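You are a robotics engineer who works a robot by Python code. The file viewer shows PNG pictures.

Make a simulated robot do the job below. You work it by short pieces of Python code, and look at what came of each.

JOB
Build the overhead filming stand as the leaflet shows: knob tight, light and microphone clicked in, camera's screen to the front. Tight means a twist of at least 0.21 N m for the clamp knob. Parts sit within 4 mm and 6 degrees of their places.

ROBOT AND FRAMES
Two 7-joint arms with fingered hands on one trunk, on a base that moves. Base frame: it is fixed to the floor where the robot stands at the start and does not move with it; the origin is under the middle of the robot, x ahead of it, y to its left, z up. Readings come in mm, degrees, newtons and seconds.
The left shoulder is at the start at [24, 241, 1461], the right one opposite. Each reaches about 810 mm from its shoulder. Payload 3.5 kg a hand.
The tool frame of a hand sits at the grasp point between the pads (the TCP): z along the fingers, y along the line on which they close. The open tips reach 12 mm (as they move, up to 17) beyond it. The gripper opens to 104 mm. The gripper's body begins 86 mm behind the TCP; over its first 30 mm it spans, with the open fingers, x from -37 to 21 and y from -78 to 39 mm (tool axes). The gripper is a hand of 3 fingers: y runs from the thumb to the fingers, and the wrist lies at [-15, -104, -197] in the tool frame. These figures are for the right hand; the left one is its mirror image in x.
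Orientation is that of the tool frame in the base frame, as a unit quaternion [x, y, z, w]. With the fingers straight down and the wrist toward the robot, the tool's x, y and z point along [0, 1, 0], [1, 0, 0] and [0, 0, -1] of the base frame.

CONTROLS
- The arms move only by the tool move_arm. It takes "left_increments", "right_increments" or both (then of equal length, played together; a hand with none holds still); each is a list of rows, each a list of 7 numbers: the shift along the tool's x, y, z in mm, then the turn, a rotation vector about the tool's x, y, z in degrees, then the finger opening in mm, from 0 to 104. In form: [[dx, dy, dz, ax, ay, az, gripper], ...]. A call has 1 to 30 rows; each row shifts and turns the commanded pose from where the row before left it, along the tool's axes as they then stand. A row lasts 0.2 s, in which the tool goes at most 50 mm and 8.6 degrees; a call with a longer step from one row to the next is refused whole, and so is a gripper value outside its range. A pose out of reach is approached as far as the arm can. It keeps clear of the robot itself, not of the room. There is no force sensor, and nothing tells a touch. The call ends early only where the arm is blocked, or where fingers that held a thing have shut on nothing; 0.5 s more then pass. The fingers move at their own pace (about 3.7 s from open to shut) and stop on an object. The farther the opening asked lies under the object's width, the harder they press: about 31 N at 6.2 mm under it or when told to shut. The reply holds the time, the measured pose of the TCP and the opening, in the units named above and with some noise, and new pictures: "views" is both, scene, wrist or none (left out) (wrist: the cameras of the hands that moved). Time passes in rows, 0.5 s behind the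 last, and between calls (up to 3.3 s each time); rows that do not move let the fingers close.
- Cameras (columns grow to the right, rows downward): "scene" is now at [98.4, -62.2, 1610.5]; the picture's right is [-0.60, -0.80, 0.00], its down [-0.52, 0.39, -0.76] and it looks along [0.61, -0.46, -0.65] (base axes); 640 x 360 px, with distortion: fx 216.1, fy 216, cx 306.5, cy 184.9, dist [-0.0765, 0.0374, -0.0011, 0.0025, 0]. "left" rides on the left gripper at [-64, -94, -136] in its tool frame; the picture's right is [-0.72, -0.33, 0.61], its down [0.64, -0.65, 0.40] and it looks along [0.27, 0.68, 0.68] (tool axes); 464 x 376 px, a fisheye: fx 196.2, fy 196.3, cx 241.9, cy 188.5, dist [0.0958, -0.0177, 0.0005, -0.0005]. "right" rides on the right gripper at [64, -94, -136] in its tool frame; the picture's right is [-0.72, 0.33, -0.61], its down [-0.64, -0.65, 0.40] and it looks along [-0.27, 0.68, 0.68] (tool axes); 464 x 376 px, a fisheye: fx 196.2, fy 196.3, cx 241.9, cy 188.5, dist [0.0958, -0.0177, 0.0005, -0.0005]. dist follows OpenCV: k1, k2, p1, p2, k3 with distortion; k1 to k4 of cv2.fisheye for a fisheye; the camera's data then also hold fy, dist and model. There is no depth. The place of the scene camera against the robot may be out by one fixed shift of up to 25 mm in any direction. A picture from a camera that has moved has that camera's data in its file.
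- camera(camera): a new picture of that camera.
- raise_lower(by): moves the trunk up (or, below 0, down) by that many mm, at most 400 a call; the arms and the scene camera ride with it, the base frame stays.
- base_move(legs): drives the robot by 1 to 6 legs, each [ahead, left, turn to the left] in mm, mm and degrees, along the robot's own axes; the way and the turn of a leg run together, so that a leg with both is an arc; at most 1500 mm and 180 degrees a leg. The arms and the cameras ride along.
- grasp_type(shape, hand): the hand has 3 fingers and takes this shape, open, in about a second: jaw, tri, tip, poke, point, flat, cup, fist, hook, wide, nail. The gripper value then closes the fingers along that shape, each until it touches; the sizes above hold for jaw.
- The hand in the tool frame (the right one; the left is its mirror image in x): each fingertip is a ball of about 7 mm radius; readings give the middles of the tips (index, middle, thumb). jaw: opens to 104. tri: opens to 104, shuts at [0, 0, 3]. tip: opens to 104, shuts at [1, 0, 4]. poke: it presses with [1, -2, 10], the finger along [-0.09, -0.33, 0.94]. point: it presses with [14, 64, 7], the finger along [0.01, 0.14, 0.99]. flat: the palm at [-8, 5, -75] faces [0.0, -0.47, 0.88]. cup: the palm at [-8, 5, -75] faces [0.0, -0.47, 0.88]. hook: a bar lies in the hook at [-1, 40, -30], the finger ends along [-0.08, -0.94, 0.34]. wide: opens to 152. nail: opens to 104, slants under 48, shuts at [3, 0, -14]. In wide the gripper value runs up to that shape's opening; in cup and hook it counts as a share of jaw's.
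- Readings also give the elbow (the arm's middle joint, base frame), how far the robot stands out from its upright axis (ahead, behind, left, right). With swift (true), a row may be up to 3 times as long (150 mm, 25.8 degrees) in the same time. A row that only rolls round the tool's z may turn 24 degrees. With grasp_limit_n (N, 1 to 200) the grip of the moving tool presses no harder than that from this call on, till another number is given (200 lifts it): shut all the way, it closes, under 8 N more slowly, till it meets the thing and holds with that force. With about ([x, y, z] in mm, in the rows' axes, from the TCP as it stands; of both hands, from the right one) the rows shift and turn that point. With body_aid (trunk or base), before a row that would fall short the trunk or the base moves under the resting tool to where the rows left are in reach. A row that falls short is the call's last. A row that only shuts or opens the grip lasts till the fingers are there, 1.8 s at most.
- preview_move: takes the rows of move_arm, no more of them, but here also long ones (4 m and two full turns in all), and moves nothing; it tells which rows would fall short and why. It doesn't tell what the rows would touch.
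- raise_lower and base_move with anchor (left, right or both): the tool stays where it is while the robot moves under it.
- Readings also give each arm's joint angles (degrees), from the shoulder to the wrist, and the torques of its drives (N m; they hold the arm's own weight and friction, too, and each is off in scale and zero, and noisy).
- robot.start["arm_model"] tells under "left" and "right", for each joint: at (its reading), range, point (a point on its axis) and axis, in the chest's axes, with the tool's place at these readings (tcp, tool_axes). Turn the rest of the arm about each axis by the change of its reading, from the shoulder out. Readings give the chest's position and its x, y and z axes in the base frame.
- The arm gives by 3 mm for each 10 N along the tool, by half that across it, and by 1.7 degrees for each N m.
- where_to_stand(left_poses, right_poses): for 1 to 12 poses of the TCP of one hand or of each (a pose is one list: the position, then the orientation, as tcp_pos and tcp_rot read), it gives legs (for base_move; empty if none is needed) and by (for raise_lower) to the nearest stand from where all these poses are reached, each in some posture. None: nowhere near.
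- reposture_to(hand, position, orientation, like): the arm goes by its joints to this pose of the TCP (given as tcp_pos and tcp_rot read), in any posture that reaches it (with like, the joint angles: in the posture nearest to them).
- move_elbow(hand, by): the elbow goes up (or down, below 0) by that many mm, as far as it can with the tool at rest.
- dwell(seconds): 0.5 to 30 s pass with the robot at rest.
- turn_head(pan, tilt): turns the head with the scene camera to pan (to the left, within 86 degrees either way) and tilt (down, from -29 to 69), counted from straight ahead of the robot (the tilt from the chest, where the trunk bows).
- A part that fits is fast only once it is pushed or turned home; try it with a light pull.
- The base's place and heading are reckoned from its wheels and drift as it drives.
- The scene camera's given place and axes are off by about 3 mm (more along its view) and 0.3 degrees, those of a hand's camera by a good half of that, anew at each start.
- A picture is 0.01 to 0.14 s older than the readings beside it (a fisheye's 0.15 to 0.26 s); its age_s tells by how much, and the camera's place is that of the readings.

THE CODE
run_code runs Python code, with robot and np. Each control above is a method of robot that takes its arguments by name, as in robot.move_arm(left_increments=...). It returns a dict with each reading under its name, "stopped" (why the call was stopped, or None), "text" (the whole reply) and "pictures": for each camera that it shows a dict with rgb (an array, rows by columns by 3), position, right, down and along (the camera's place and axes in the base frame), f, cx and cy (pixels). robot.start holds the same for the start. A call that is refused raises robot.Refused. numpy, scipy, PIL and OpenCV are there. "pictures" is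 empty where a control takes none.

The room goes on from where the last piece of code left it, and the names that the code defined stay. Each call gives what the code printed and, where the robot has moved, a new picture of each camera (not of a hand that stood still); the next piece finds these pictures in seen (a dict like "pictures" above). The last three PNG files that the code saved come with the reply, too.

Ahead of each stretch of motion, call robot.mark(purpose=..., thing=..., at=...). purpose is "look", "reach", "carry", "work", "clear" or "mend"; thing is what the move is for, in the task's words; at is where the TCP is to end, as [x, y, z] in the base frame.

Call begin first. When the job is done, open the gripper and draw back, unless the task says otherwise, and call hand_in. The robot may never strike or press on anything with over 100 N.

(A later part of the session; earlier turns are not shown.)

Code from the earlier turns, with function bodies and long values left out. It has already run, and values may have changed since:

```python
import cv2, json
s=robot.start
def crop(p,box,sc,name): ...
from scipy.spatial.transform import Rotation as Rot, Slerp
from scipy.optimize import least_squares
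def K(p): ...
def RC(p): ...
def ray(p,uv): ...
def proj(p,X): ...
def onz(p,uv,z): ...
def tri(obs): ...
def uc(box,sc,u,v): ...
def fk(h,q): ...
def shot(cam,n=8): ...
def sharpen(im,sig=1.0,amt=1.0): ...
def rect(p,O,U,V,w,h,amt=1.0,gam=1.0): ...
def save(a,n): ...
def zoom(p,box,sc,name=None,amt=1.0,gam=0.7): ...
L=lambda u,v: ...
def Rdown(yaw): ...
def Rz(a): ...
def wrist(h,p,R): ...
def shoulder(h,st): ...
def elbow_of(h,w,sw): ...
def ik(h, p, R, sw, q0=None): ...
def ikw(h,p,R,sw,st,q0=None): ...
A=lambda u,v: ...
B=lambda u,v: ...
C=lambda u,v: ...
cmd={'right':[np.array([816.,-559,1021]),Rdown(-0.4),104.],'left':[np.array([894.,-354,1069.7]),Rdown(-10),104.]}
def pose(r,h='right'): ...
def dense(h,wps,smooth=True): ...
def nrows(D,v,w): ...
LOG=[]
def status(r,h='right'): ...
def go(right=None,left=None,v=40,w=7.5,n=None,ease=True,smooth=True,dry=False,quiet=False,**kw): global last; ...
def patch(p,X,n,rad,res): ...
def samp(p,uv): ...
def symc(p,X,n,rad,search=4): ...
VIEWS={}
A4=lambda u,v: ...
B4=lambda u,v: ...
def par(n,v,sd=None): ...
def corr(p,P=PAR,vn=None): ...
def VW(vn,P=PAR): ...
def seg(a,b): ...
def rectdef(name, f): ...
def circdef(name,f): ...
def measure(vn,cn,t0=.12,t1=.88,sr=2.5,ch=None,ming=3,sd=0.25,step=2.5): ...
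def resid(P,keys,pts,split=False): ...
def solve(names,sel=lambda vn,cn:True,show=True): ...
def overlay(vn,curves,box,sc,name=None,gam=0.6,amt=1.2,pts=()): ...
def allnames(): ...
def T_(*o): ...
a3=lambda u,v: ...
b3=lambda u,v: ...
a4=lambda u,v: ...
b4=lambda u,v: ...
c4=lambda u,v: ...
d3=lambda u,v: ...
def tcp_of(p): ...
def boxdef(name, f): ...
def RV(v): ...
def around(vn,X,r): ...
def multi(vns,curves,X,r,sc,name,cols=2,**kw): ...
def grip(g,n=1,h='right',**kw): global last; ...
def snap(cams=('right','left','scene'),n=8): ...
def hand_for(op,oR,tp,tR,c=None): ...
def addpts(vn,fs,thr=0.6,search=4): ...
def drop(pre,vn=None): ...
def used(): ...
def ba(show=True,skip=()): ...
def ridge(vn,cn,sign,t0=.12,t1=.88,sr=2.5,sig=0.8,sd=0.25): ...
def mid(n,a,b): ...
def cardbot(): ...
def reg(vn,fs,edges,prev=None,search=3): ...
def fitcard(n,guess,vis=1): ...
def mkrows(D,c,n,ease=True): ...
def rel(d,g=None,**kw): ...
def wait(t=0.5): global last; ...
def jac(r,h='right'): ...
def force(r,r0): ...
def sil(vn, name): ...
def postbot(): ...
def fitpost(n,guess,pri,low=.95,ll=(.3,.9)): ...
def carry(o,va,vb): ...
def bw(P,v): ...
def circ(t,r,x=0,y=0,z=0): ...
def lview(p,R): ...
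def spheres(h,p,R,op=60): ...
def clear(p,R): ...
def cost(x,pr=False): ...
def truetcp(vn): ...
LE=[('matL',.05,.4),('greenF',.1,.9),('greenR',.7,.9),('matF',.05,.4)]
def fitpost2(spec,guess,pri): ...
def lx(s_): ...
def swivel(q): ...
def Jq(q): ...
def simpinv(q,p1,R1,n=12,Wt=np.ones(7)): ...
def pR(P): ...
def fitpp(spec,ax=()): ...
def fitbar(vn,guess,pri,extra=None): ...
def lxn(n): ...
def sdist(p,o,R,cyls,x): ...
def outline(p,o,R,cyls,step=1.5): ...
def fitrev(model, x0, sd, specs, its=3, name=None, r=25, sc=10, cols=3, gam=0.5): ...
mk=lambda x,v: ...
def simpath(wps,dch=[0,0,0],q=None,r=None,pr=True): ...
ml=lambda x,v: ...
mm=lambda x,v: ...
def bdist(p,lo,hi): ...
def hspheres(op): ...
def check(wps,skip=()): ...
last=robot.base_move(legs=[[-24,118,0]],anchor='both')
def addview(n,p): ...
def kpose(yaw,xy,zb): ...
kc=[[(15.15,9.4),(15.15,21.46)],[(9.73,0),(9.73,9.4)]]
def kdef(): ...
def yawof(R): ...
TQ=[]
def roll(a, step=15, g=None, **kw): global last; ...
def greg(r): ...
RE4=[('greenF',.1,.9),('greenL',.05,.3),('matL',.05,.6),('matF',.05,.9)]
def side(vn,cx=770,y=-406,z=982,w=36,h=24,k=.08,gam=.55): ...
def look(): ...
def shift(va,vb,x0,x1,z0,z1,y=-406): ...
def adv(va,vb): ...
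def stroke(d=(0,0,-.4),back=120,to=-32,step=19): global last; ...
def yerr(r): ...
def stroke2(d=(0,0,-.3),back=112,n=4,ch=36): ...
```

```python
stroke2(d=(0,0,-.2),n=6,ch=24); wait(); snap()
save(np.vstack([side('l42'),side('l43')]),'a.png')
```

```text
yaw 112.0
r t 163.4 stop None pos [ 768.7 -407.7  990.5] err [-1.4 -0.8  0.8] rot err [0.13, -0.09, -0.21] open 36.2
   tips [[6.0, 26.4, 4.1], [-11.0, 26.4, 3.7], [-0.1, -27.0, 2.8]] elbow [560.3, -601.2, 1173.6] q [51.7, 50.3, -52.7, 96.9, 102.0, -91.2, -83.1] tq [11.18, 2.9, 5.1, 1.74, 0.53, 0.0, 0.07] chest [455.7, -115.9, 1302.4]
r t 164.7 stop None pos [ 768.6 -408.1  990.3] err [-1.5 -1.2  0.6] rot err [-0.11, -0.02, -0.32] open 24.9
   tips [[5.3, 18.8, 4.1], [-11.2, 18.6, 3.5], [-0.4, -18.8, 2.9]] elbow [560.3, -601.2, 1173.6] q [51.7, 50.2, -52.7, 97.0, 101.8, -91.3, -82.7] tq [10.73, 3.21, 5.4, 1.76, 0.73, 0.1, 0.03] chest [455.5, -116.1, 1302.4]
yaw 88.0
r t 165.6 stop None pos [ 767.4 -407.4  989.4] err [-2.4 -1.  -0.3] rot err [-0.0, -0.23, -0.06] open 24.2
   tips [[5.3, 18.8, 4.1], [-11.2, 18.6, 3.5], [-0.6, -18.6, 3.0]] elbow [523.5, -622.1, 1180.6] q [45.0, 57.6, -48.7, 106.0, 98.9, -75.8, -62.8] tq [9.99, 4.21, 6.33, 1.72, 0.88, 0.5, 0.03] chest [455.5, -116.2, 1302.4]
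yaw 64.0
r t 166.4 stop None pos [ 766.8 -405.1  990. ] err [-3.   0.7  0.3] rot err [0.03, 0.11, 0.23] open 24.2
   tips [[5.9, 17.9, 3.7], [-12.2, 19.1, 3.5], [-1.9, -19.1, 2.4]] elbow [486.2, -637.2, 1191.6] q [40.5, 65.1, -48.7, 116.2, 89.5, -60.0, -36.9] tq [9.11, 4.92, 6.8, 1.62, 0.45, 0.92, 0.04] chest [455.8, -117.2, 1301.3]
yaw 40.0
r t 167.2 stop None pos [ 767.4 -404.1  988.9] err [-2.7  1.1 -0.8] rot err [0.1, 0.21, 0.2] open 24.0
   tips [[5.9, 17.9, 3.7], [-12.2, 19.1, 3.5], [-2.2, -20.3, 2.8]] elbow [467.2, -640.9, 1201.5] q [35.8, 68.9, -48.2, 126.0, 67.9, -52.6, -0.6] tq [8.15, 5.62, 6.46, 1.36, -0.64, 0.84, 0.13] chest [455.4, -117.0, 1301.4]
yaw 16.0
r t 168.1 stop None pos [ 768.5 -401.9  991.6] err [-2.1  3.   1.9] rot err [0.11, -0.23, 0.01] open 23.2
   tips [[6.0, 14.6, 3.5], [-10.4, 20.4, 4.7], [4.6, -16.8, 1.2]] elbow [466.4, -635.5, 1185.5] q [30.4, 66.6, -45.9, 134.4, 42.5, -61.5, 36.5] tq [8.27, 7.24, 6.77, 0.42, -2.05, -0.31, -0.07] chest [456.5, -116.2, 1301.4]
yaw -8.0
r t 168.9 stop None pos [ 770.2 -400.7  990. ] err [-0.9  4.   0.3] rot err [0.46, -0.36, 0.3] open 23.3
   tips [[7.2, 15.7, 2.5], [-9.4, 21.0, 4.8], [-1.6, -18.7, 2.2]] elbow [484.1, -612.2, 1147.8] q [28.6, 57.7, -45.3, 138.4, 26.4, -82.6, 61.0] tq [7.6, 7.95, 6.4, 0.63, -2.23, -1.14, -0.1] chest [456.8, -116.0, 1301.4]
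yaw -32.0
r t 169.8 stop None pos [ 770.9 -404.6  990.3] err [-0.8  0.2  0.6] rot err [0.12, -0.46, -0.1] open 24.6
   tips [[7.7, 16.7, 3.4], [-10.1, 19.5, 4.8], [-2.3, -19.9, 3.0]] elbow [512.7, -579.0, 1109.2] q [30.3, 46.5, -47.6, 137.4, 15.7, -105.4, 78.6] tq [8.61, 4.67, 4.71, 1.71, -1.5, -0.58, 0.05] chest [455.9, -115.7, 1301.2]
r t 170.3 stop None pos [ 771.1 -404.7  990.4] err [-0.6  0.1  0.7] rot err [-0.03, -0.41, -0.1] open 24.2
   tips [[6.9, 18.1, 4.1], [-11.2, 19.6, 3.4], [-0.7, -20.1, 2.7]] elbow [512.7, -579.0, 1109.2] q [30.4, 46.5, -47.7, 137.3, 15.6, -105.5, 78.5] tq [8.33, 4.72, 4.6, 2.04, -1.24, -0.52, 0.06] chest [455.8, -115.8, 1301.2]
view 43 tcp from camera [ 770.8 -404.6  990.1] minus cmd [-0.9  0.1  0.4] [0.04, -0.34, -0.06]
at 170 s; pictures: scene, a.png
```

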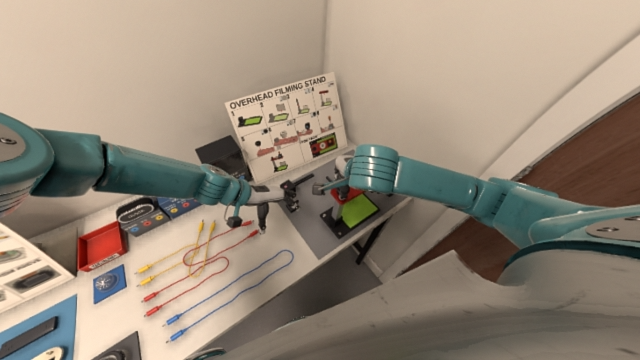

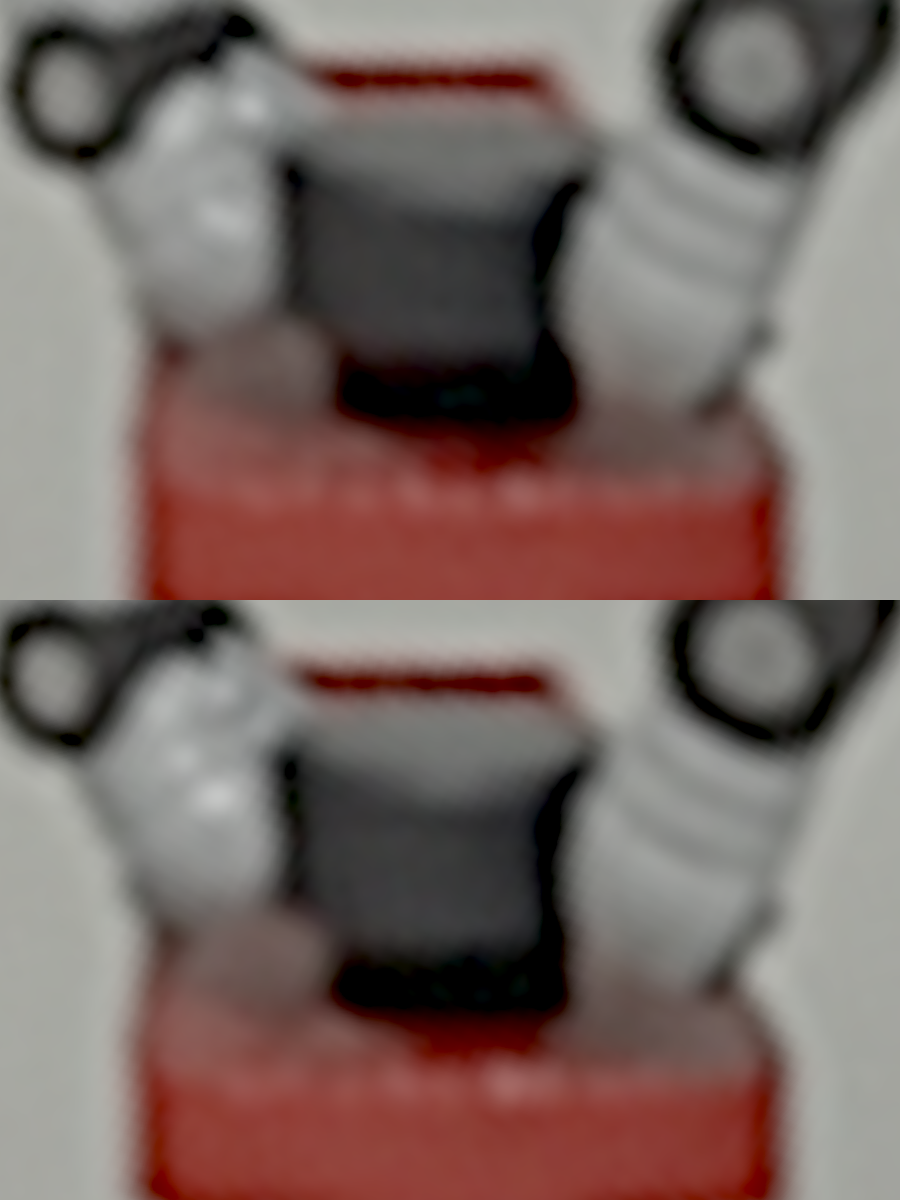

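```python
def regress(r):
    ax,pt,Ts,g=greg(r); Y=np.zeros((7,28+7))
    for j in range(7):
        Rj=Ts[j][:3,:3]
        for i in range(j+1):
            v=np.cross(g,ax[i]); Y[i,4*j]=v@(pt[j]-pt[i])/1000*9.81; Y[i,4*j+1:4*j+4]=(v@Rj)*9.81*.1
    Y[:,28:]=np.eye(7)*.3
    return Y
FR=[s]+[r for i,(r,_) in enumerate(LOG)]+[r for y_,g_,r in TQ if g_>30]
wq=1/np.array([.45,.4,.25,.25,.1,.06,.025])
keep=np.ones(len(FR),bool); Ys=np.array([regress(r) for r in FR]); Tq=np.array([r['right_joint torques'] for r in FR])
for it in range(6):
    A_=np.vstack([(Ys[keep]*wq[None,:,None]).reshape(-1,35),np.eye(35)*.3]); GP=np.linalg.lstsq(A_,np.r_[(Tq[keep]*wq).ravel(),np.zeros(35)],rcond=None)[0]
    res=Tq-Ys@GP; keep=np.sqrt(np.mean((res*wq)**2,1))<1.5
print(keep.sum(),len(FR),np.round(res[keep].std(0),3).tolist())
def wrench(r,pr=True,sM=(.08,.08,2),pt=(0,0,3),tq=None):
    dt=np.array(r['right_joint torques'] if tq is None else tq)-regress(r)@GP; J=jac(r); d=pose(r)[1]@np.array(pt)/1000
    J=np.c_[J[:,:3]+np.cross(J[:,3:],d),J[:,3:]]
    A_=np.vstack([J*wq[:,None],np.diag([1/100]*3+[1/x for x in sM])]); x=np.linalg.lstsq(A_,np.r_[-dt*wq,np.zeros(6)],rcond=None)[0]
    if pr: print('   yaw %.0f force on hand'%yawof(pose(r)[1]),x[:3],'torque',np.round(x[3:],2).tolist(),'+-',round(np.sqrt(np.linalg.inv(A_.T@A_)[5,5]),2))
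    return x
for y_,g_,r in TQ[-17:]: wrench(r)
wrench(last)
```

```text
52 58 [0.37, 0.299, 0.176, 0.166, 0.085, 0.053, 0.021]
   yaw 112 force on hand [ 0.  -0.3 -0.4] torque [0.03, 0.01, 0.04] +- 0.05
   yaw 76 force on hand [ 0.4  0.9 -1.7] torque [-0.03, 0.03, -0.02] +- 0.05
   yaw 40 force on hand [ 0.8  1.3 -1.1] torque [0.01, 0.02, 0.1] +- 0.06
   yaw 4 force on hand [-0.   0.8 -0.8] torque [0.03, 0.02, 0.12] +- 0.05
   yaw -32 force on hand [-0.1  0.1 -1.4] torque [0.03, 0.0, 0.09] +- 0.05
   yaw 112 force on hand [ 0.3 -0.2 -0.2] torque [0.03, -0.0, -0.02] +- 0.05
   yaw 76 force on hand [ 0.3  0.7 -1.9] torque [-0.01, 0.01, 0.02] +- 0.05
   yaw 40 force on hand [ 0.5  0.6 -0.7] torque [0.01, -0.0, 0.05] +- 0.06
   yaw 4 force on hand [ 0.8  0.6 -2.9] torque [0.0, -0.02, 0.07] +- 0.05
   yaw -32 force on hand [-0.2  0.8 -0.1] torque [0.04, 0.0, 0.01] +- 0.05
   yaw 112 force on hand [ 0.1 -0.  -0.6] torque [0.03, -0.0, 0.03] +- 0.05
   yaw 88 force on hand [-0.6 -0.1 -3.1] torque [-0.06, 0.01, 0.01] +- 0.05
   yaw 64 force on hand [-1.2  0.3 -3.4] torque [-0.04, 0.01, 0.03] +- 0.06
   yaw 40 force on hand [-2.   1.4 -1.6] torque [0.04, 0.04, 0.25] +- 0.06
   yaw 16 force on hand [-2.   6.4 -2.4] torque [0.09, 0.07, 0.24] +- 0.05
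   yaw -8 force on hand [ 0.3  8.4 -2.9] torque [0.03, 0.06, 0.21] +- 0.05
   yaw -32 force on hand [ 0.1  3.9 -1. ] torque [0.03, 0.02, 0.17] +- 0.05
   yaw -32 force on hand [ 0.9  3.1 -1.3] torque [0.01, 0.02, 0.16] +- 0.05
at 170 s; pictures: none, as the robot has not moved
```

```python
robot.mark(purpose="work",thing="clamp knob (tighten)",at=[770,-405,990])
c=cmd['right']
go(right=[(c[0],c[1],38),(c[0]+[0,.3,-.4],c[1],38)],n=2,ease=False,quiet=True)
roll(-66,step=22.5); wrench(last); r_open=last
grip(0,grasp_limit_n=20); wrench(last); snap(('right',),4)
for i in range(8):
    roll(7); x=wrench(last)
    if x[5]>0.34 or last['stopped']: break
wait(); wrench(last); snap()
save(np.hstack([overlay(v,[],(195,190,265,265),8,gam=.45) for v in['r44','r45']]),'b.png')
```

```text
yaw 34.0
r t 172.8 stop None pos [ 767.6 -404.6  987.7] err [-2.6  0.2 -1.6] rot err [-0.1, 0.05, -0.21] open 37.8
   tips [[6.2, 26.4, 2.7], [-10.7, 26.2, 3.9], [0.1, -27.1, 3.1]] elbow [466.1, -645.7, 1208.3] q [36.9, 69.9, -51.2, 128.4, 60.3, -51.7, 10.8] tq [7.09, 5.32, 5.46, 1.9, 0.02, 0.54, -0.01] chest [455.7, -116.0, 1301.2]
   yaw 34 force on hand [ 1.   0.5 -1.6] torque [-0.03, -0.0, -0.06] +- 0.06
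r t 174.5 stop None pos [ 767.5 -404.6  987.5] err [-2.7  0.2 -1.8] rot err [0.0, 0.0, -0.31] open 23.4
   tips [[6.3, 17.7, 2.9], [-10.8, 18.5, 3.4], [1.8, -19.9, 3.1]] elbow [466.1, -645.7, 1208.3] q [36.8, 69.9, -51.2, 128.4, 60.3, -51.6, 10.9] tq [7.71, 5.05, 5.51, 1.8, -0.22, 0.45, 0.01] chest [455.7, -116.1, 1301.2]
   yaw 34 force on hand [ 0.6  0.9 -1.5] torque [0.02, 0.0, 0.01] +- 0.06
view 44 tcp from camera [ 768.8 -404.8  989.9] minus cmd [-1.5  0.   0.6] [-0.02, -0.14, -0.32]
yaw 27.0
r t 175.2 stop None pos [ 769.  -404.4  988.5] err [-1.3  0.3 -0.8] rot err [0.26, -0.02, -0.09] open 22.4
   tips [[6.7, 16.5, 2.7], [-10.8, 18.5, 3.4], [-1.1, -18.8, 2.7]] elbow [462.7, -641.2, 1202.3] q [35.2, 69.3, -50.3, 130.7, 52.8, -53.9, 21.9] tq [8.13, 5.61, 5.78, 1.31, -0.67, 0.24, -0.05] chest [455.7, -115.9, 1301.2]
   yaw 27 force on hand [ 0.   2.5 -1.8] torque [0.03, 0.0, 0.03] +- 0.06
yaw 20.0
r t 175.9 stop None pos [ 768.7 -404.3  988.8] err [-1.8  0.3 -0.5] rot err [0.41, -0.01, 0.36] open 22.1
   tips [[6.7, 16.5, 2.7], [-10.2, 19.8, 4.5], [-2.0, -18.5, 1.7]] elbow [465.6, -639.4, 1197.6] q [33.7, 68.6, -49.5, 132.7, 46.5, -57.4, 31.6] tq [8.43, 6.37, 6.59, 0.9, -1.37, 0.0, -0.02] chest [455.8, -115.6, 1301.2]
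   yaw 20 force on hand [-0.9  4.5 -2.9] torque [0.06, 0.03, 0.19] +- 0.05
yaw 13.0
r t 176.7 stop None pos [ 767.9 -402.7  990.2] err [-2.7  1.8  0.9] rot err [0.0, 0.0, 0.4] open 22.2
   tips [[5.8, 15.5, 2.4], [-10.2, 19.8, 4.5], [-2.1, -18.4, 3.1]] elbow [469.3, -637.7, 1188.0] q [32.4, 66.6, -48.8, 134.7, 40.2, -62.6, 40.7] tq [8.78, 7.04, 6.25, 0.04, -1.59, -0.39, -0.01] chest [455.6, -115.5, 1301.3]
   yaw 13 force on hand [-1.6  5.8 -1.5] torque [0.03, 0.01, 0.24] +- 0.05
yaw 6.0
r t 177.6 stop None pos [ 767.7 -403.1  988.7] err [-3.1  1.4 -0.6] rot err [0.09, -0.24, 0.32] open 21.9
   tips [[5.9, 15.9, 4.0], [-10.3, 20.4, 3.5], [-1.8, -18.8, 3.2]] elbow [474.4, -630.2, 1176.3] q [31.5, 64.3, -48.3, 136.3, 34.6, -68.7, 49.0] tq [8.59, 6.96, 5.83, 0.27, -1.67, -0.55, 0.04] chest [455.7, -115.4, 1301.3]
   yaw 6 force on hand [-1.3  5.6 -1. ] torque [0.04, 0.03, 0.29] +- 0.05
yaw -1.0
r t 178.2 stop None pos [ 770.1 -397.9  989. ] err [-0.9  6.5 -0.3] rot err [0.49, 0.16, 0.51] open 19.6
   tips [[6.5, 11.1, 1.8], [-11.6, 19.2, 3.9], [9.0, -7.2, -0.6]] elbow [478.3, -623.3, 1163.1] q [31.1, 61.2, -48.2, 137.3, 30.5, -75.4, 56.1] tq [8.86, 9.78, 6.7, -0.36, -2.71, -1.96, -0.27] chest [457.2, -114.5, 1301.7]
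   yaw -0 force on hand [ 1.5 12.6 -4.5] torque [0.08, 0.08, 0.25] +- 0.05
yaw -8.0
r t 178.9 stop None pos [ 770.8 -397.9  989.4] err [-0.3  6.5  0.1] rot err [0.3, -0.35, 0.46] open 16.7
   tips [[6.0, 9.9, 2.7], [-10.8, 18.9, 4.8], [7.0, -8.5, -0.3]] elbow [484.0, -617.7, 1149.6] q [30.7, 58.1, -48.3, 138.2, 26.1, -82.1, 62.3] tq [7.24, 10.81, 6.3, -0.56, -2.59, -2.36, -0.29] chest [456.9, -114.4, 1301.7]
   yaw -8 force on hand [ 2.5 13.6 -3. ] torque [0.03, 0.09, 0.24] +- 0.05
yaw -15.0
r t 179.5 stop None pos [ 771.2 -397.8  989.6] err [-0.1  6.6  0.3] rot err [0.44, -0.38, 0.94] open 16.7
   tips [[5.9, 8.4, 2.2], [-11.7, 20.8, 4.9], [6.8, -8.9, 0.8]] elbow [492.4, -608.6, 1138.7] q [30.6, 55.0, -48.4, 138.5, 22.9, -88.5, 67.6] tq [8.1, 9.74, 6.0, -0.59, -2.6, -2.54, -0.3] chest [456.9, -114.4, 1301.7]
   yaw -14 force on hand [ 2.5 13.7 -2.5] torque [0.06, 0.06, 0.24] +- 0.05
yaw -22.0
r t 180.2 stop None pos [ 772.6 -397.7  990.6] err [1.1 6.7 1.3] rot err [0.54, -0.6, 0.65] open 14.6
   tips [[5.8, 6.1, 1.3], [-11.2, 18.3, 4.5], [8.1, -2.0, -1.4]] elbow [502.6, -597.2, 1127.9] q [30.7, 51.6, -48.5, 138.3, 19.8, -95.2, 72.8] tq [7.28, 9.32, 5.03, 0.07, -1.87, -2.71, -0.35] chest [457.0, -115.9, 1301.4]
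   yaw -21 force on hand [ 5.5 12.5 -2. ] torque [0.03, 0.04, 0.17] +- 0.05
r t 180.7 stop None pos [ 772.6 -398.7  989.2] err [ 1.1  5.7 -0.1] rot err [0.38, -0.57, 0.65] open 10.8
   tips [[6.1, 4.9, 0.6], [-11.2, 18.3, 4.5], [8.7, -0.6, -1.1]] elbow [501.4, -595.8, 1127.8] q [30.8, 51.4, -48.6, 138.1, 19.7, -95.4, 72.7] tq [6.99, 9.12, 5.03, 0.46, -1.54, -2.69, -0.36] chest [456.7, -115.9, 1301.4]
   yaw -21 force on hand [ 6.9 11.7 -2.7] torque [0.01, 0.02, 0.15] +- 0.05
view 45 tcp from camera [ 773.4 -398.6  989.3] minus cmd [ 2.   5.8 -0. ] [0.35, -0.48, 0.57]
at 181 s; pictures: scene, right, b.png
```

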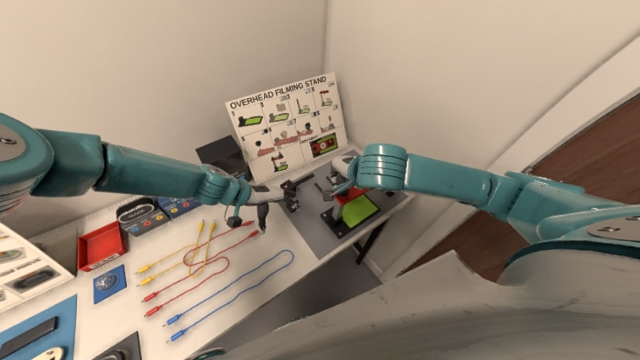

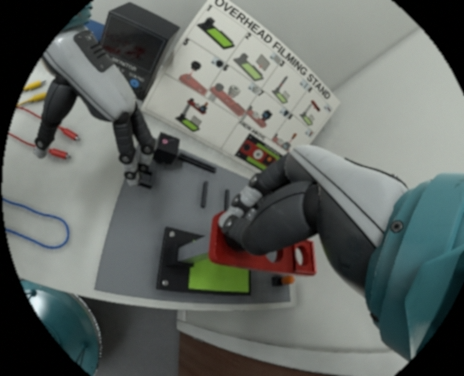

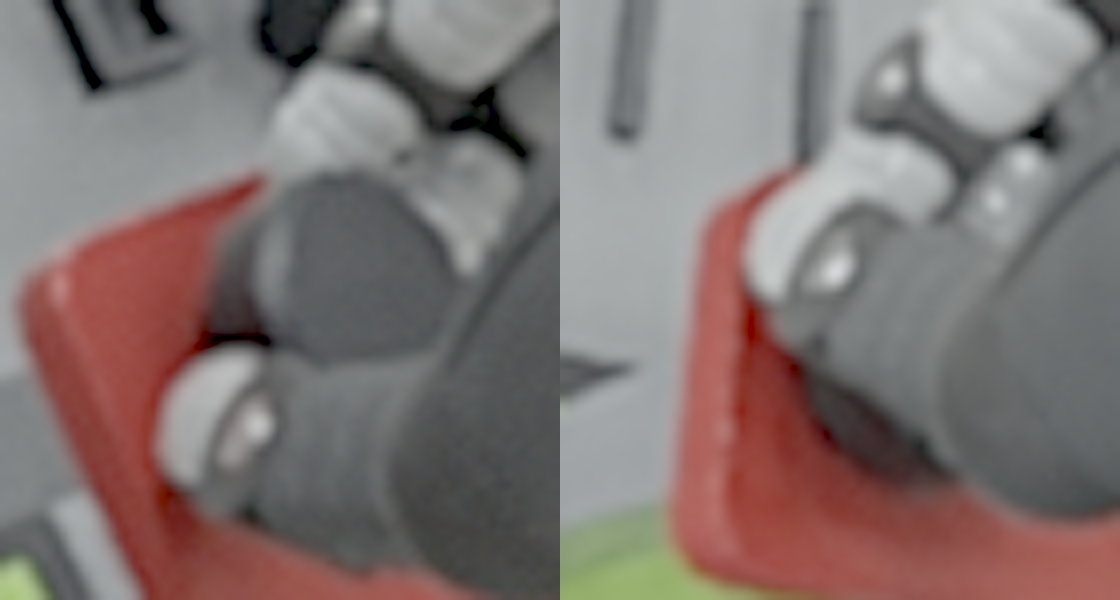

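```python
robot.mark(purpose="mend",thing="clamp knob (thumb slid off; take it anew)",at=[771,-405,989])
grip(40); wrench(last)
roll(-32,step=16); wrench(last); r_open=last
wait(); snap(); reg('r46',['screwF','screwB','pink'],RE4); reg('l46',['screwB','screwF'],LE[:2]+LE[3:],'l33')
tp,tR=truetcp('r46'); print('true tcp',tp,tp-cmd['right'][0])
mk2=lambda x,v:(x[:3],np.eye(3),kc)
k46=fitrev(mk2,[770,-405.5,973],[2,2,1],[('r46',[1,0,0],1,4,lambda u:(u[:,1]<236)&(u[:,0]<228)),('l46',[1,0,0],1,4,None)],name='a.png',r=30,sc=10,cols=2)
print('knob head centre in tool',tR.T@(k46+[0,0,15.4]-tp))
```

```text
r t 181.9 stop None pos [ 768.7 -405.1  990.2] err [-2.8 -0.7  0.9] rot err [-0.03, -0.16, -0.02] open 42.7
   tips [[6.2, 26.4, 3.0], [-11.2, 27.6, 3.3], [-1.3, -29.0, 3.2]] elbow [500.7, -596.6, 1129.0] q [30.6, 52.2, -48.2, 138.3, 20.1, -95.8, 72.8] tq [7.98, 3.34, 4.14, 2.47, -0.7, 0.2, 0.01] chest [454.9, -116.6, 1302.4]
   yaw -22 force on hand [ 0.2 -0.1 -0.2] torque [0.01, -0.0, -0.0] +- 0.05
yaw 10.0
r t 182.9 stop None pos [ 768.4 -405.1  990.6] err [-2.3 -0.6  1.3] rot err [0.01, -0.16, -0.34] open 42.0
   tips [[6.2, 26.4, 3.0], [-11.2, 27.6, 3.3], [0.2, -26.7, 3.1]] elbow [466.7, -633.5, 1183.2] q [30.8, 65.5, -46.9, 135.5, 37.5, -65.8, 44.4] tq [6.91, 5.32, 4.97, 2.03, -0.42, 0.45, 0.06] chest [455.0, -116.4, 1302.3]
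   yaw 10 force on hand [ 0.2  0.2 -0.5] torque [-0.03, 0.01, 0.03] +- 0.05
r t 183.4 stop None pos [ 768.3 -405.2  990.5] err [-2.4 -0.7  1.2] rot err [0.01, -0.16, -0.43] open 42.0
   tips [[6.2, 26.4, 3.0], [-11.2, 27.6, 3.3], [0.2, -26.7, 3.1]] elbow [466.7, -633.5, 1183.2] q [30.7, 65.5, -46.9, 135.5, 37.5, -65.7, 44.5] tq [6.92, 5.19, 4.84, 1.92, -0.44, 0.37, 0.04] chest [455.1, -116.4, 1302.3]
view 46 tcp from camera [ 771.1 -404.5  990.2] minus cmd [0.4 0.  0.9] [0.06, -0.3, -0.29]
r46 screwF [-1.5 -1.2] 0.35; r46 screwB [-1.  -1.2] 0.19; r46 pink [-0.8 -1. ] 0.32; 
rms 0.51 bad: {}
v_r46 [-1.29, -0.43, 0.22, -0.08, 0.01, 0.04] +- [0.68, 0.81, 0.48, 0.13, 0.12, 0.05]
rms 0.5 bad: {}
l46 screwB [-0.4  0.6] 0.14; l46 screwF [-0.2  0.5] 0.19; 
rms 0.36 bad: {}
v_l46 [0.72, 0.92, -0.43, -0.02, -0.1, 0.25] +- [0.77, 0.55, 0.82, 0.14, 0.14, 0.08]
rms 0.37 bad: {}
true tcp [ 769.8 -405.   990.4] [-0.9 -0.5  1.1]
[770.44, -407.18, 972.19] +- [0.1, 0.14, 0.14] [('r46', 17, 0.33), ('l46', 45, 0.6)]
knob head centre in tool [-2.2  0.3  2.9]
at 183 s; pictures: scene, right, a.png
```

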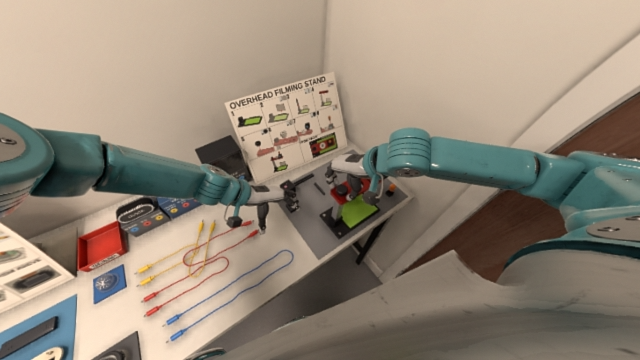

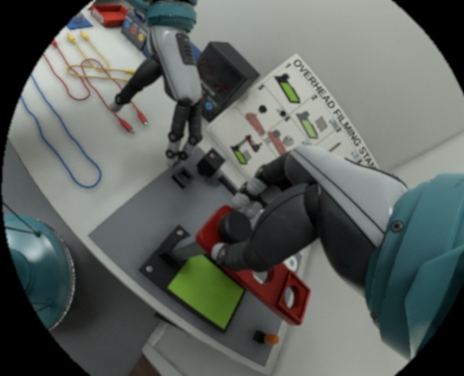

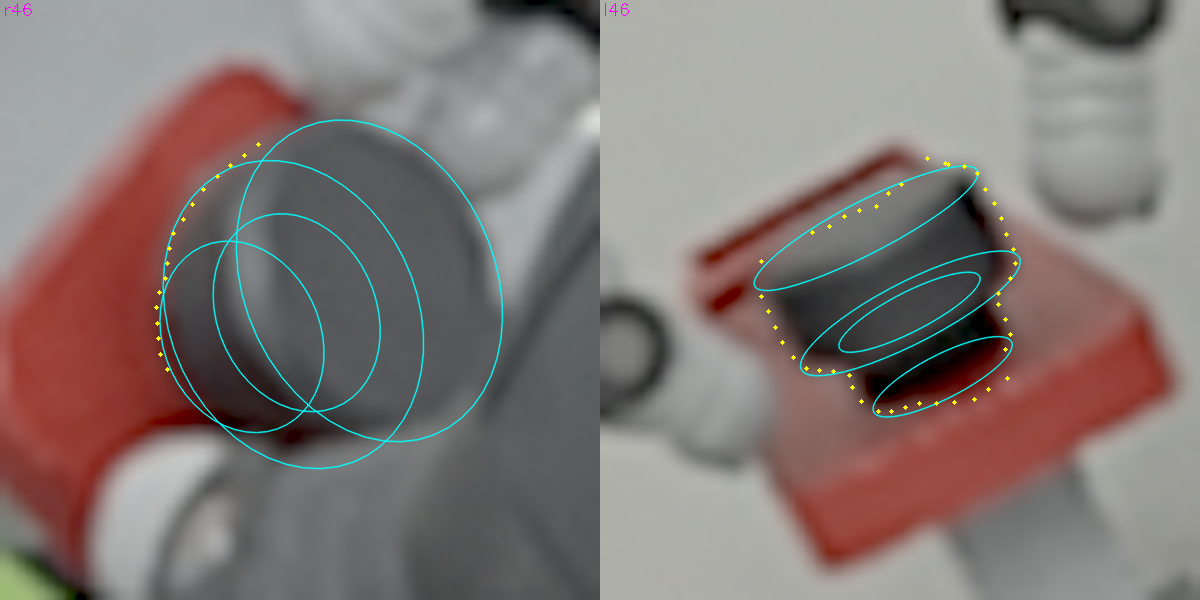

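```python
robot.mark(purpose="work",thing="clamp knob (tighten)",at=[771,-408,989])
c=cmd['right']; rel(c[1]@[-3.2,0,0.8],g=32,n=2,ease=False,quiet=True,grasp_limit_n=200)
grip(0); wrench(last); snap(('right',),4)
KA=np.array([1.0,0.3,0]); hist=[]
def twist(a,dx):
    global last
    c=cmd['right']; last=robot.move_arm(right_increments=[[dx,0,0,0,0,a,0]],about=KA.tolist())
    R=c[1]@Rz(a); cmd['right']=[c[0]+c[1]@(KA+[dx,0,0])-R@KA,R,0.]; status(last); TQ.append((yawof(R),0,last))
for i in range(6):
    twist(5,-.4); x=wrench(last); hist.append(x[5])
    if x[5]>0.36 or last['stopped'] or (i>2 and x[5]<max(hist)-.05) or np.hypot(x[0],x[1])>12: break
wait(); wrench(last); snap(('right',))
save(np.hstack([overlay(v,[],(195,190,265,265),8,gam=.45) for v in['r47','r48']]),'b.png')
```

```text
r t 185.0 stop None pos [ 769.8 -408.9  988.7] err [-1.5 -1.3  0.2] rot err [0.01, -0.16, -0.43] open 24.8
   tips [[6.8, 19.8, 2.7], [-10.5, 17.6, 2.9], [0.5, -18.0, 1.8]] elbow [465.4, -633.4, 1183.6] q [30.5, 66.0, -46.8, 135.2, 37.7, -64.9, 44.3] tq [7.8, 5.22, 5.49, 1.97, -0.77, 0.46, 0.01] chest [454.8, -116.4, 1302.4]
   yaw 10 force on hand [-0.6  0.9 -1.5] torque [0.0, 0.01, 0.01] +- 0.05
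view 47 tcp from camera [ 769.5 -407.5  988.4] minus cmd [-1.7  0.1 -0.1] [0.08, -0.2, -0.41]
r t 185.7 stop None pos [ 770.1 -409.3  988.9] err [-1.1 -1.3  0.4] rot err [0.18, -0.32, 0.03] open 23.9
   tips [[6.8, 19.8, 2.7], [-10.5, 17.6, 2.9], [-1.4, -18.1, 2.2]] elbow [466.3, -631.6, 1181.4] q [31.7, 65.3, -48.6, 136.3, 34.4, -68.4, 50.5] tq [7.64, 4.52, 5.21, 1.79, -0.61, 0.42, -0.01] chest [455.0, -116.6, 1302.2]
   yaw 5 force on hand [-0.8  0.4 -0.4] torque [-0.01, -0.02, -0.04] +- 0.05
r t 186.4 stop None pos [ 770.3 -409.2  988.9] err [-0.9 -0.8  0.4] rot err [0.08, -0.08, -0.0] open 23.8
   tips [[4.9, 19.3, 3.5], [-10.5, 17.6, 2.9], [-2.0, -17.7, 2.1]] elbow [470.1, -628.7, 1174.6] q [31.4, 63.4, -48.4, 137.0, 31.5, -73.0, 55.2] tq [7.51, 5.88, 5.77, 1.33, -1.21, 0.08, 0.01] chest [455.1, -116.1, 1302.2]
   yaw -0 force on hand [-1.3  2.6 -1.1] torque [-0.01, 0.02, 0.07] +- 0.05
r t 187.0 stop None pos [ 768.9 -408.3  990.1] err [-2.2  0.5  1.6] rot err [0.15, -0.17, 0.06] open 22.4
   tips [[8.1, 19.3, 2.9], [-10.5, 17.6, 2.9], [-2.5, -17.6, 2.0]] elbow [481.8, -623.2, 1164.5] q [31.0, 61.6, -48.3, 137.8, 28.6, -77.6, 60.0] tq [7.49, 4.95, 5.05, 1.77, -1.23, 0.01, 0.1] chest [455.1, -116.4, 1302.2]
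   yaw -5 force on hand [-0.8  1.7 -0.5] torque [0.04, 0.04, 0.18] +- 0.05
r t 187.5 stop None pos [ 768.7 -408.9  987.9] err [-2.3  0.2 -0.6] rot err [-0.09, -0.07, 0.34] open 22.5
   tips [[6.3, 20.2, 3.0], [-10.5, 15.5, 1.7], [-2.5, -17.6, 2.0]] elbow [481.1, -618.6, 1154.5] q [30.9, 59.3, -48.3, 138.1, 26.1, -82.9, 63.9] tq [8.16, 4.83, 4.93, 1.55, -1.31, -0.13, 0.14] chest [455.2, -116.3, 1302.2]
   yaw -10 force on hand [-1.   2.1 -0.3] torque [0.05, 0.03, 0.24] +- 0.05
r t 188.2 stop None pos [ 767.5 -409.7  989.8] err [-3.3 -0.2  1.3] rot err [-0.18, -0.14, 0.3] open 22.0
   tips [[6.9, 20.0, 3.2], [-10.9, 15.4, 1.9], [-2.5, -17.6, 2.0]] elbow [486.1, -613.0, 1144.6] q [30.7, 57.2, -48.4, 138.5, 23.7, -87.6, 67.9] tq [7.69, 4.27, 4.91, 1.84, -1.25, -0.05, 0.14] chest [455.0, -116.5, 1302.2]
   yaw -15 force on hand [-0.9  1.6 -0.4] torque [0.04, 0.03, 0.21] +- 0.05
r t 188.8 stop None pos [ 766.2 -413.8  988.7] err [-4.4 -4.   0.2] rot err [-0.22, -0.29, 0.05] open 21.2
   tips [[2.6, 18.9, 2.0], [-10.8, 10.1, 0.3], [2.0, -15.9, 1.8]] elbow [494.8, -609.4, 1137.9] q [30.5, 55.2, -48.4, 138.6, 21.6, -92.4, 71.7] tq [8.37, 1.86, 4.76, 2.33, -1.12, 0.94, 0.3] chest [454.6, -118.1, 1300.9]
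   yaw -20 force on hand [-4.1 -2.2  0.9] torque [0.05, 0.01, 0.18] +- 0.05
r t 189.3 stop None pos [ 765.6 -414.8  988.2] err [-5.  -5.  -0.3] rot err [-0.44, -0.17, -0.36] open 20.2
   tips [[7.5, 19.1, 4.4], [-11.3, 9.1, -1.2], [3.1, -16.1, 2.4]] elbow [494.8, -609.4, 1137.9] q [30.5, 55.2, -48.3, 138.6, 21.5, -92.8, 71.9] tq [8.16, 0.78, 4.43, 3.34, -0.62, 2.04, 0.33] chest [454.6, -118.0, 1300.9]
   yaw -20 force on hand [-5.7 -6.4  1.7] torque [-0.0, 0.01, -0.02] +- 0.05
view 48 tcp from camera [ 766.7 -415.   988.4] minus cmd [-4.  -5.2 -0.1] [-0.55, -0.13, -0.53]
at 189 s; pictures: scene, right, b.png
```

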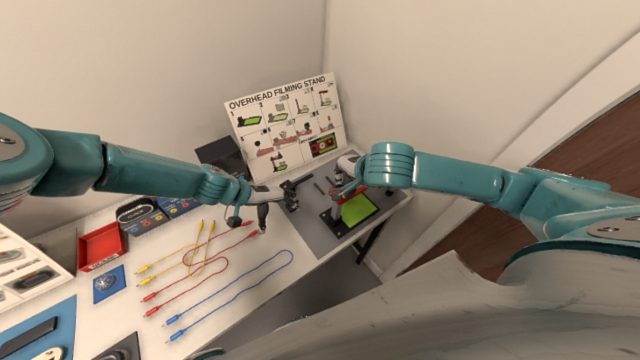

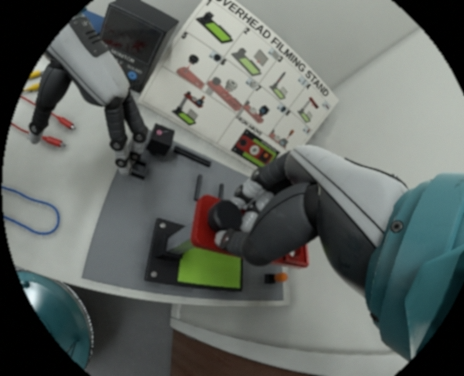

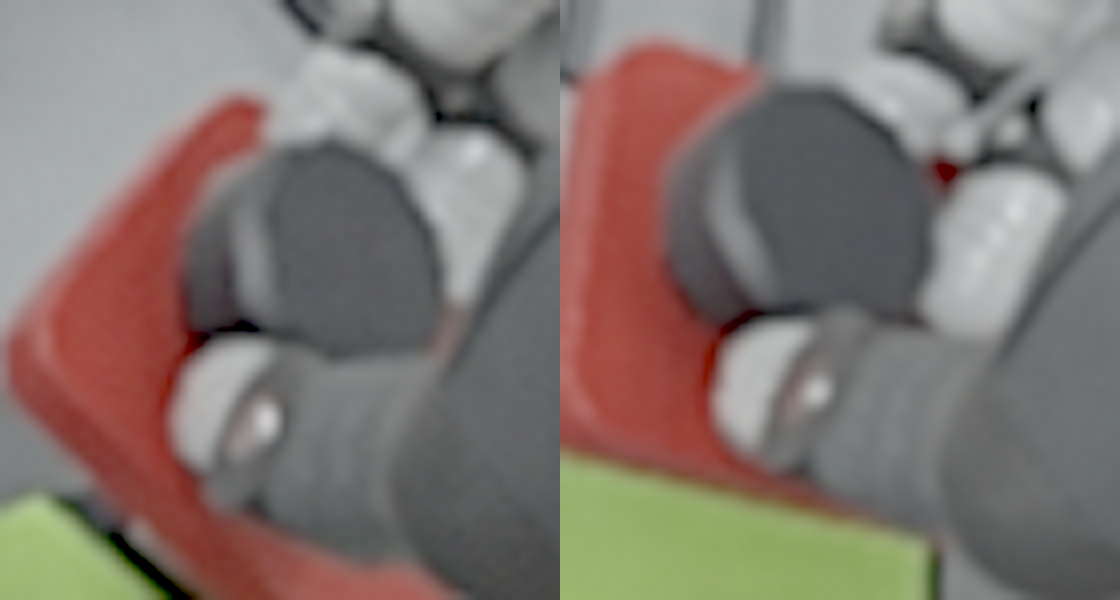

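```python
robot.mark(purpose="clear",thing="clamp knob",at=cmd['right'][0].tolist())
grip(42); wrench(last); wait(); snap()
for n in [43,44,47,48,49]: reg('r%d'%n,['screwF','screwB','pink'],RE4)
t=[]
for n in [43,44,46,47,48,49]:
    im=rect(VW('r%d'%n),[770.4+22,-406.5+22,993.7],[0,-.11,0],[-.11,0,0],400,400,amt=2,gam=.5); cv2.putText(im,str(n),(3,15),0,.6,(255,0,255)); t.append(im)
save(np.vstack([np.hstack(t[:3]),np.hstack(t[3:])]),'a.png')
```

```text
r t 190.7 stop None pos [ 767.5 -410.8  987.9] err [-3.1 -1.  -0.6] rot err [-0.03, -0.16, 0.05] open 43.3
   tips [[6.5, 27.8, 4.9], [-10.8, 28.0, 3.8], [0.7, -29.6, 2.5]] elbow [496.0, -603.6, 1135.5] q [30.7, 54.8, -48.4, 138.4, 21.5, -92.5, 71.8] tq [7.26, 4.27, 4.27, 2.48, -0.69, 0.21, 0.0] chest [455.6, -117.3, 1301.4]
   yaw -20 force on hand [ 0.4  0.1 -0.1] torque [-0.01, 0.02, -0.03] +- 0.05
r t 191.2 stop None pos [ 767.3 -410.9  987.8] err [-3.3 -1.1 -0.7] rot err [-0.03, -0.16, 0.05] open 43.3
   tips [[6.1, 28.5, 4.2], [-10.8, 28.0, 3.8], [0.7, -29.6, 2.5]] elbow [496.0, -603.6, 1135.5] q [30.7, 54.8, -48.4, 138.5, 21.5, -92.5, 71.8] tq [7.44, 4.3, 4.2, 2.36, -0.7, 0.22, 0.01] chest [455.5, -117.3, 1301.4]
view 49 tcp from camera [ 767.6 -411.6  989. ] minus cmd [-3.  -1.8  0.5] [-0.15, -0.18, -0.04]
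r43 screwF [-0.7  0.8] 0.19; r43 screwB [-0.5  0.7] 0.07; r43 pink [-0.4  0.6] 0.24; 
rms 0.37 bad: {}
v_r43 [0.15, 0.97, 0.79, -0.04, -0.01, 0.13] +- [0.76, 0.74, 0.42, 0.13, 0.13, 0.05]
rms 0.41 bad: {}
r44 screwF [-1.1 -0.9] 0.12; r44 screwB [-0.7 -0.7] 0.5; r44 pink [-0.5 -0.7] 0.26; 
rms 0.36 bad: {}
v_r44 [-0.02, 0.25, -1.0, -0.14, -0.07, 0.14] +- [0.65, 0.78, 0.54, 0.13, 0.12, 0.05]
rms 0.35 bad: {}
r47 screwF [-2.  -0.2] 0.22; r47 screwB [-1.4 -0.5] 0.05; r47 pink [-1.3 -0.2] 0.22; 
rms 0.47 bad: {}
v_r47 [-0.13, -0.24, 0.37, -0.12, -0.1, 0.11] +- [0.68, 0.81, 0.47, 0.13, 0.12, 0.05]
rms 0.44 bad: {}
r48 screwF [-1.   0.2] 0.12; r48 screwB [-0.9  0.1] 0.2; r48 pink [-0.3  0.1] 0.2; 
rms 0.49 bad: {}
v_r48 [-0.58, 0.4, 0.79, -0.04, 0.04, 0.25] +- [0.72, 0.77, 0.42, 0.13, 0.13, 0.05]
rms 0.5 bad: {}
r49 screwF [-0.3  1.4] 0.12; r49 screwB [-0.2  1.1] 0.11; r49 pink [-0.1  0.8] 0.18; 
rms 0.39 bad: {}
v_r49 [0.65, 1.15, -0.08, 0.02, -0.07, 0.21] +- [0.72, 0.77, 0.42, 0.13, 0.13, 0.04]
rms 0.36 bad: {}
at 191 s; pictures: scene, right, a.png
```

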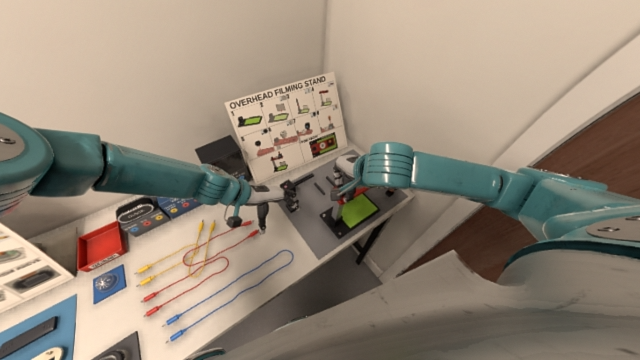

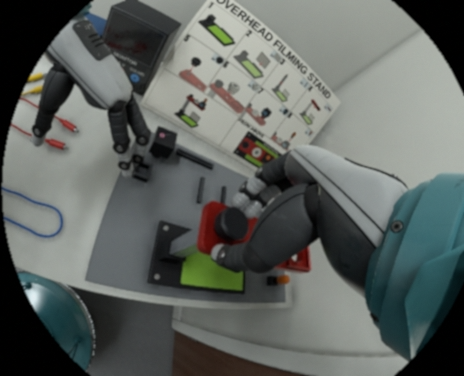

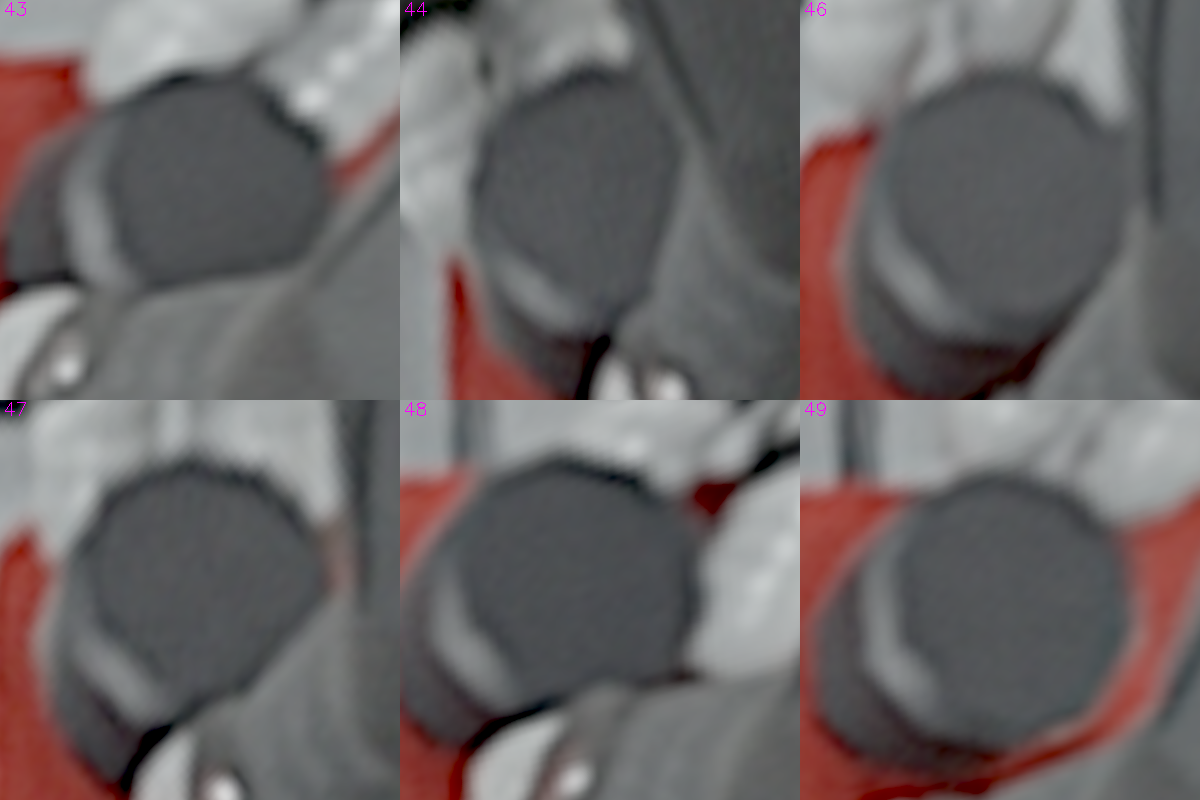

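```python
def rim(vn,z=993.3):
    p=VW(vn); samp(VIEWS[vn],np.zeros((1,2))); p=VW(vn); a=np.radians(np.arange(0,360,2.)); r=np.arange(11.5,18.5,.05)
    X=np.stack([770.4+r[None]*np.cos(a)[:,None],-406.5+r[None]*np.sin(a)[:,None],np.full((len(a),len(r)),z)],-1)
    return a,r,samp(p,proj(p,X))
t=[]
for n in [43,44,46,47,48,49]:
    a,r,pr=rim('r%d'%n); g=np.gradient(pr[...,0],axis=1); g=np.clip(g/np.maximum(np.abs(g).max(1,keepdims=True),.1),-1,1)
    im=cv2.resize(((g.T[::-1]+1)*127).astype(np.uint8),(1440,170),interpolation=cv2.INTER_LINEAR); im=np.dstack([im]*3)
    for d in range(0,360,30): cv2.line(im,(d*4,0),(d*4,10),(255,0,0)); cv2.putText(im,str(d),(d*4+2,22),0,.4,(255,0,0))
    cv2.putText(im,str(n),(3,160),0,.6,(255,0,255)); t.append(im)
save(np.vstack(t),'a.png')
```

```text
at 191 s; pictures: a.png
```

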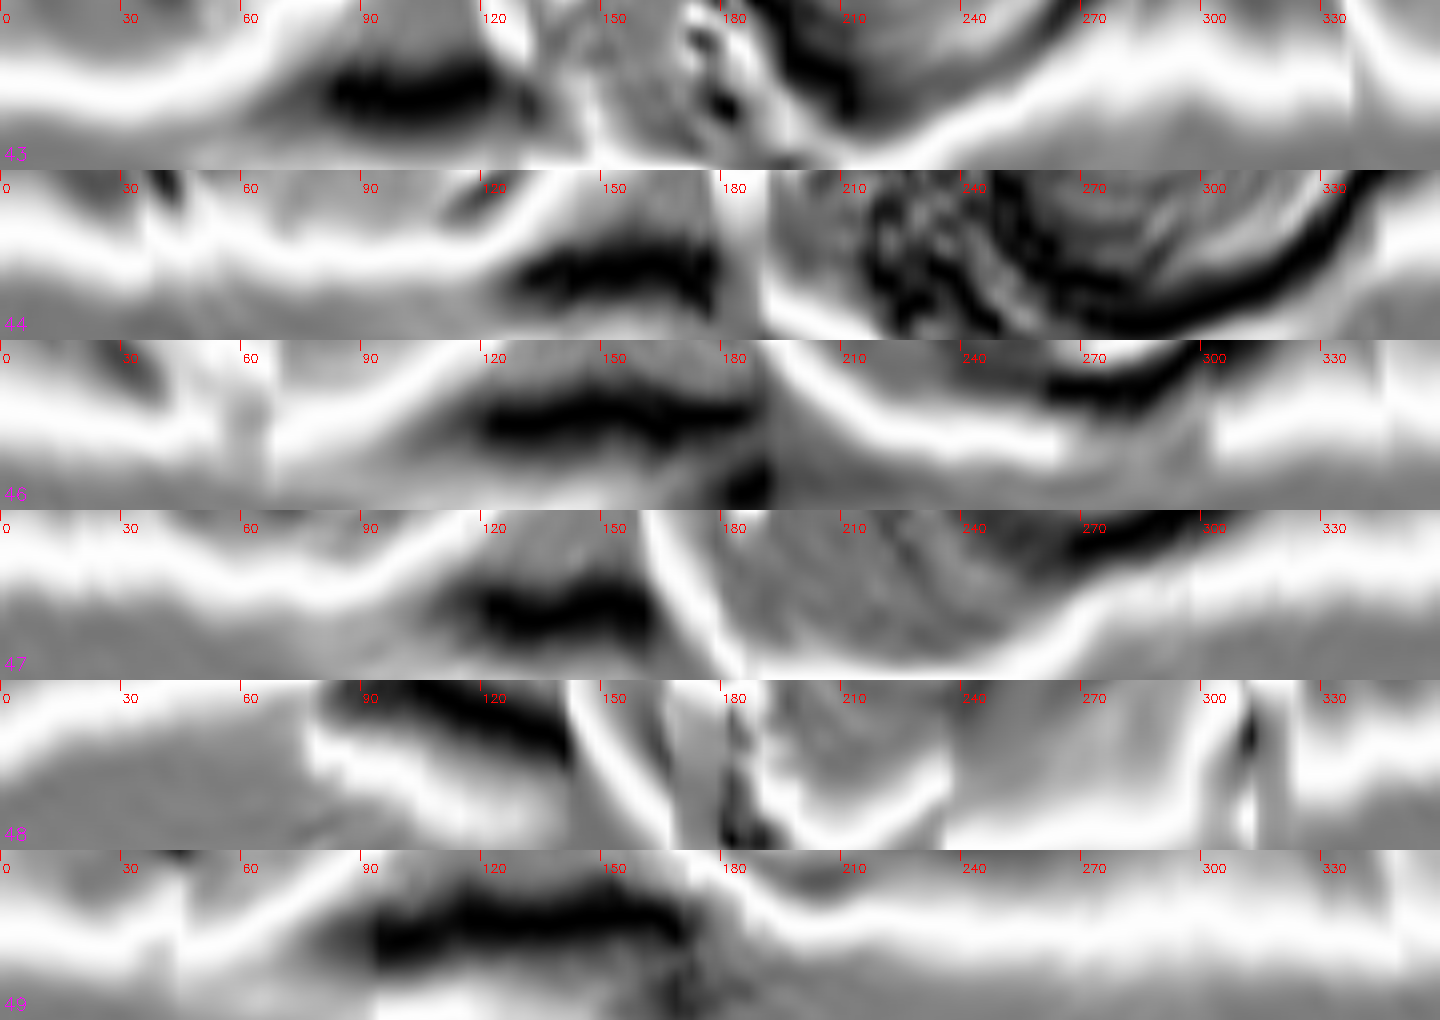

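```python
cw=[wrench(r,False)[5] for y_,g_,r in TQ[:17] if g_==0]; op=[wrench(r,False)[5] for y_,g_,r in TQ if g_>30]
print('free running',np.round(cw,2).tolist(),np.mean(cw)); print('open',np.round(op,2).tolist(),np.mean(op))
for sM in [(.01,.01,2),(.3,.3,2)]:
    print(sM,[round(wrench(r,False,sM)[5],2) for y_,g_,r in TQ[-22:]])
# relative scale of the torque readings from the loaded samples
LD=[r for y_,g_,r in TQ[-22:] if g_==0]+[r for r,_ in LOG if np.linalg.norm(wrench(r,False)[:3])>3]
def fs(x):
    out=[]
    for r in LD:
        dt=(np.array(r['right_joint torques'])-regress(r)@GP)/(1+x); J=jac(r); A_=np.vstack([J*wq[:,None],np.diag([.01]*3+[1/.08,1/.08,.5])]); b=np.r_[-dt*wq,np.zeros(6)]
        out.append((A_@np.linalg.lstsq(A_,b,rcond=None)[0]-b)*(1+x.mean()))
    return np.r_[np.concatenate(out),x/.1]
print(np.round(least_squares(fs,np.zeros(7)).x,2).tolist())
```

```text
free running [-0.01, 0.04, 0.02, 0.0, 0.09, 0.03, 0.01, 0.09, 0.03, 0.07] 0.037615697837652465
open [0.01, 0.03, -0.03, 0.0, 0.02, 0.01, 0.01, 0.04, -0.02, 0.03, -0.06, 0.03] 0.005720620086763002
(0.01, 0.01, 2) [np.float64(0.01), np.float64(0.04), np.float64(0.22), np.float64(0.18), np.float64(0.19), np.float64(0.16), np.float64(-0.05), np.float64(0.02), np.float64(0.15), np.float64(0.22), np.float64(0.27), np.float64(0.2), np.float64(0.22), np.float64(0.21), np.float64(0.16), np.float64(0.04), np.float64(-0.03), np.float64(0.07), np.float64(0.16), np.float64(0.21), np.float64(0.19), np.float64(0.16)]
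(0.3, 0.3, 2) [np.float64(0.06), np.float64(0.03), np.float64(0.43), np.float64(0.55), np.float64(0.27), np.float64(0.24), np.float64(-0.13), np.float64(0.11), np.float64(0.39), np.float64(0.33), np.float64(0.41), np.float64(0.48), np.float64(0.27), np.float64(0.38), np.float64(0.24), np.float64(-0.05), np.float64(-0.06), np.float64(0.03), np.float64(0.32), np.float64(0.38), np.float64(0.33), np.float64(0.34)]
[-0.05, -0.01, 0.1, -0.26, 0.22, -0.01, -0.13]
at 191 s; pictures: none, as the robot has not moved
```

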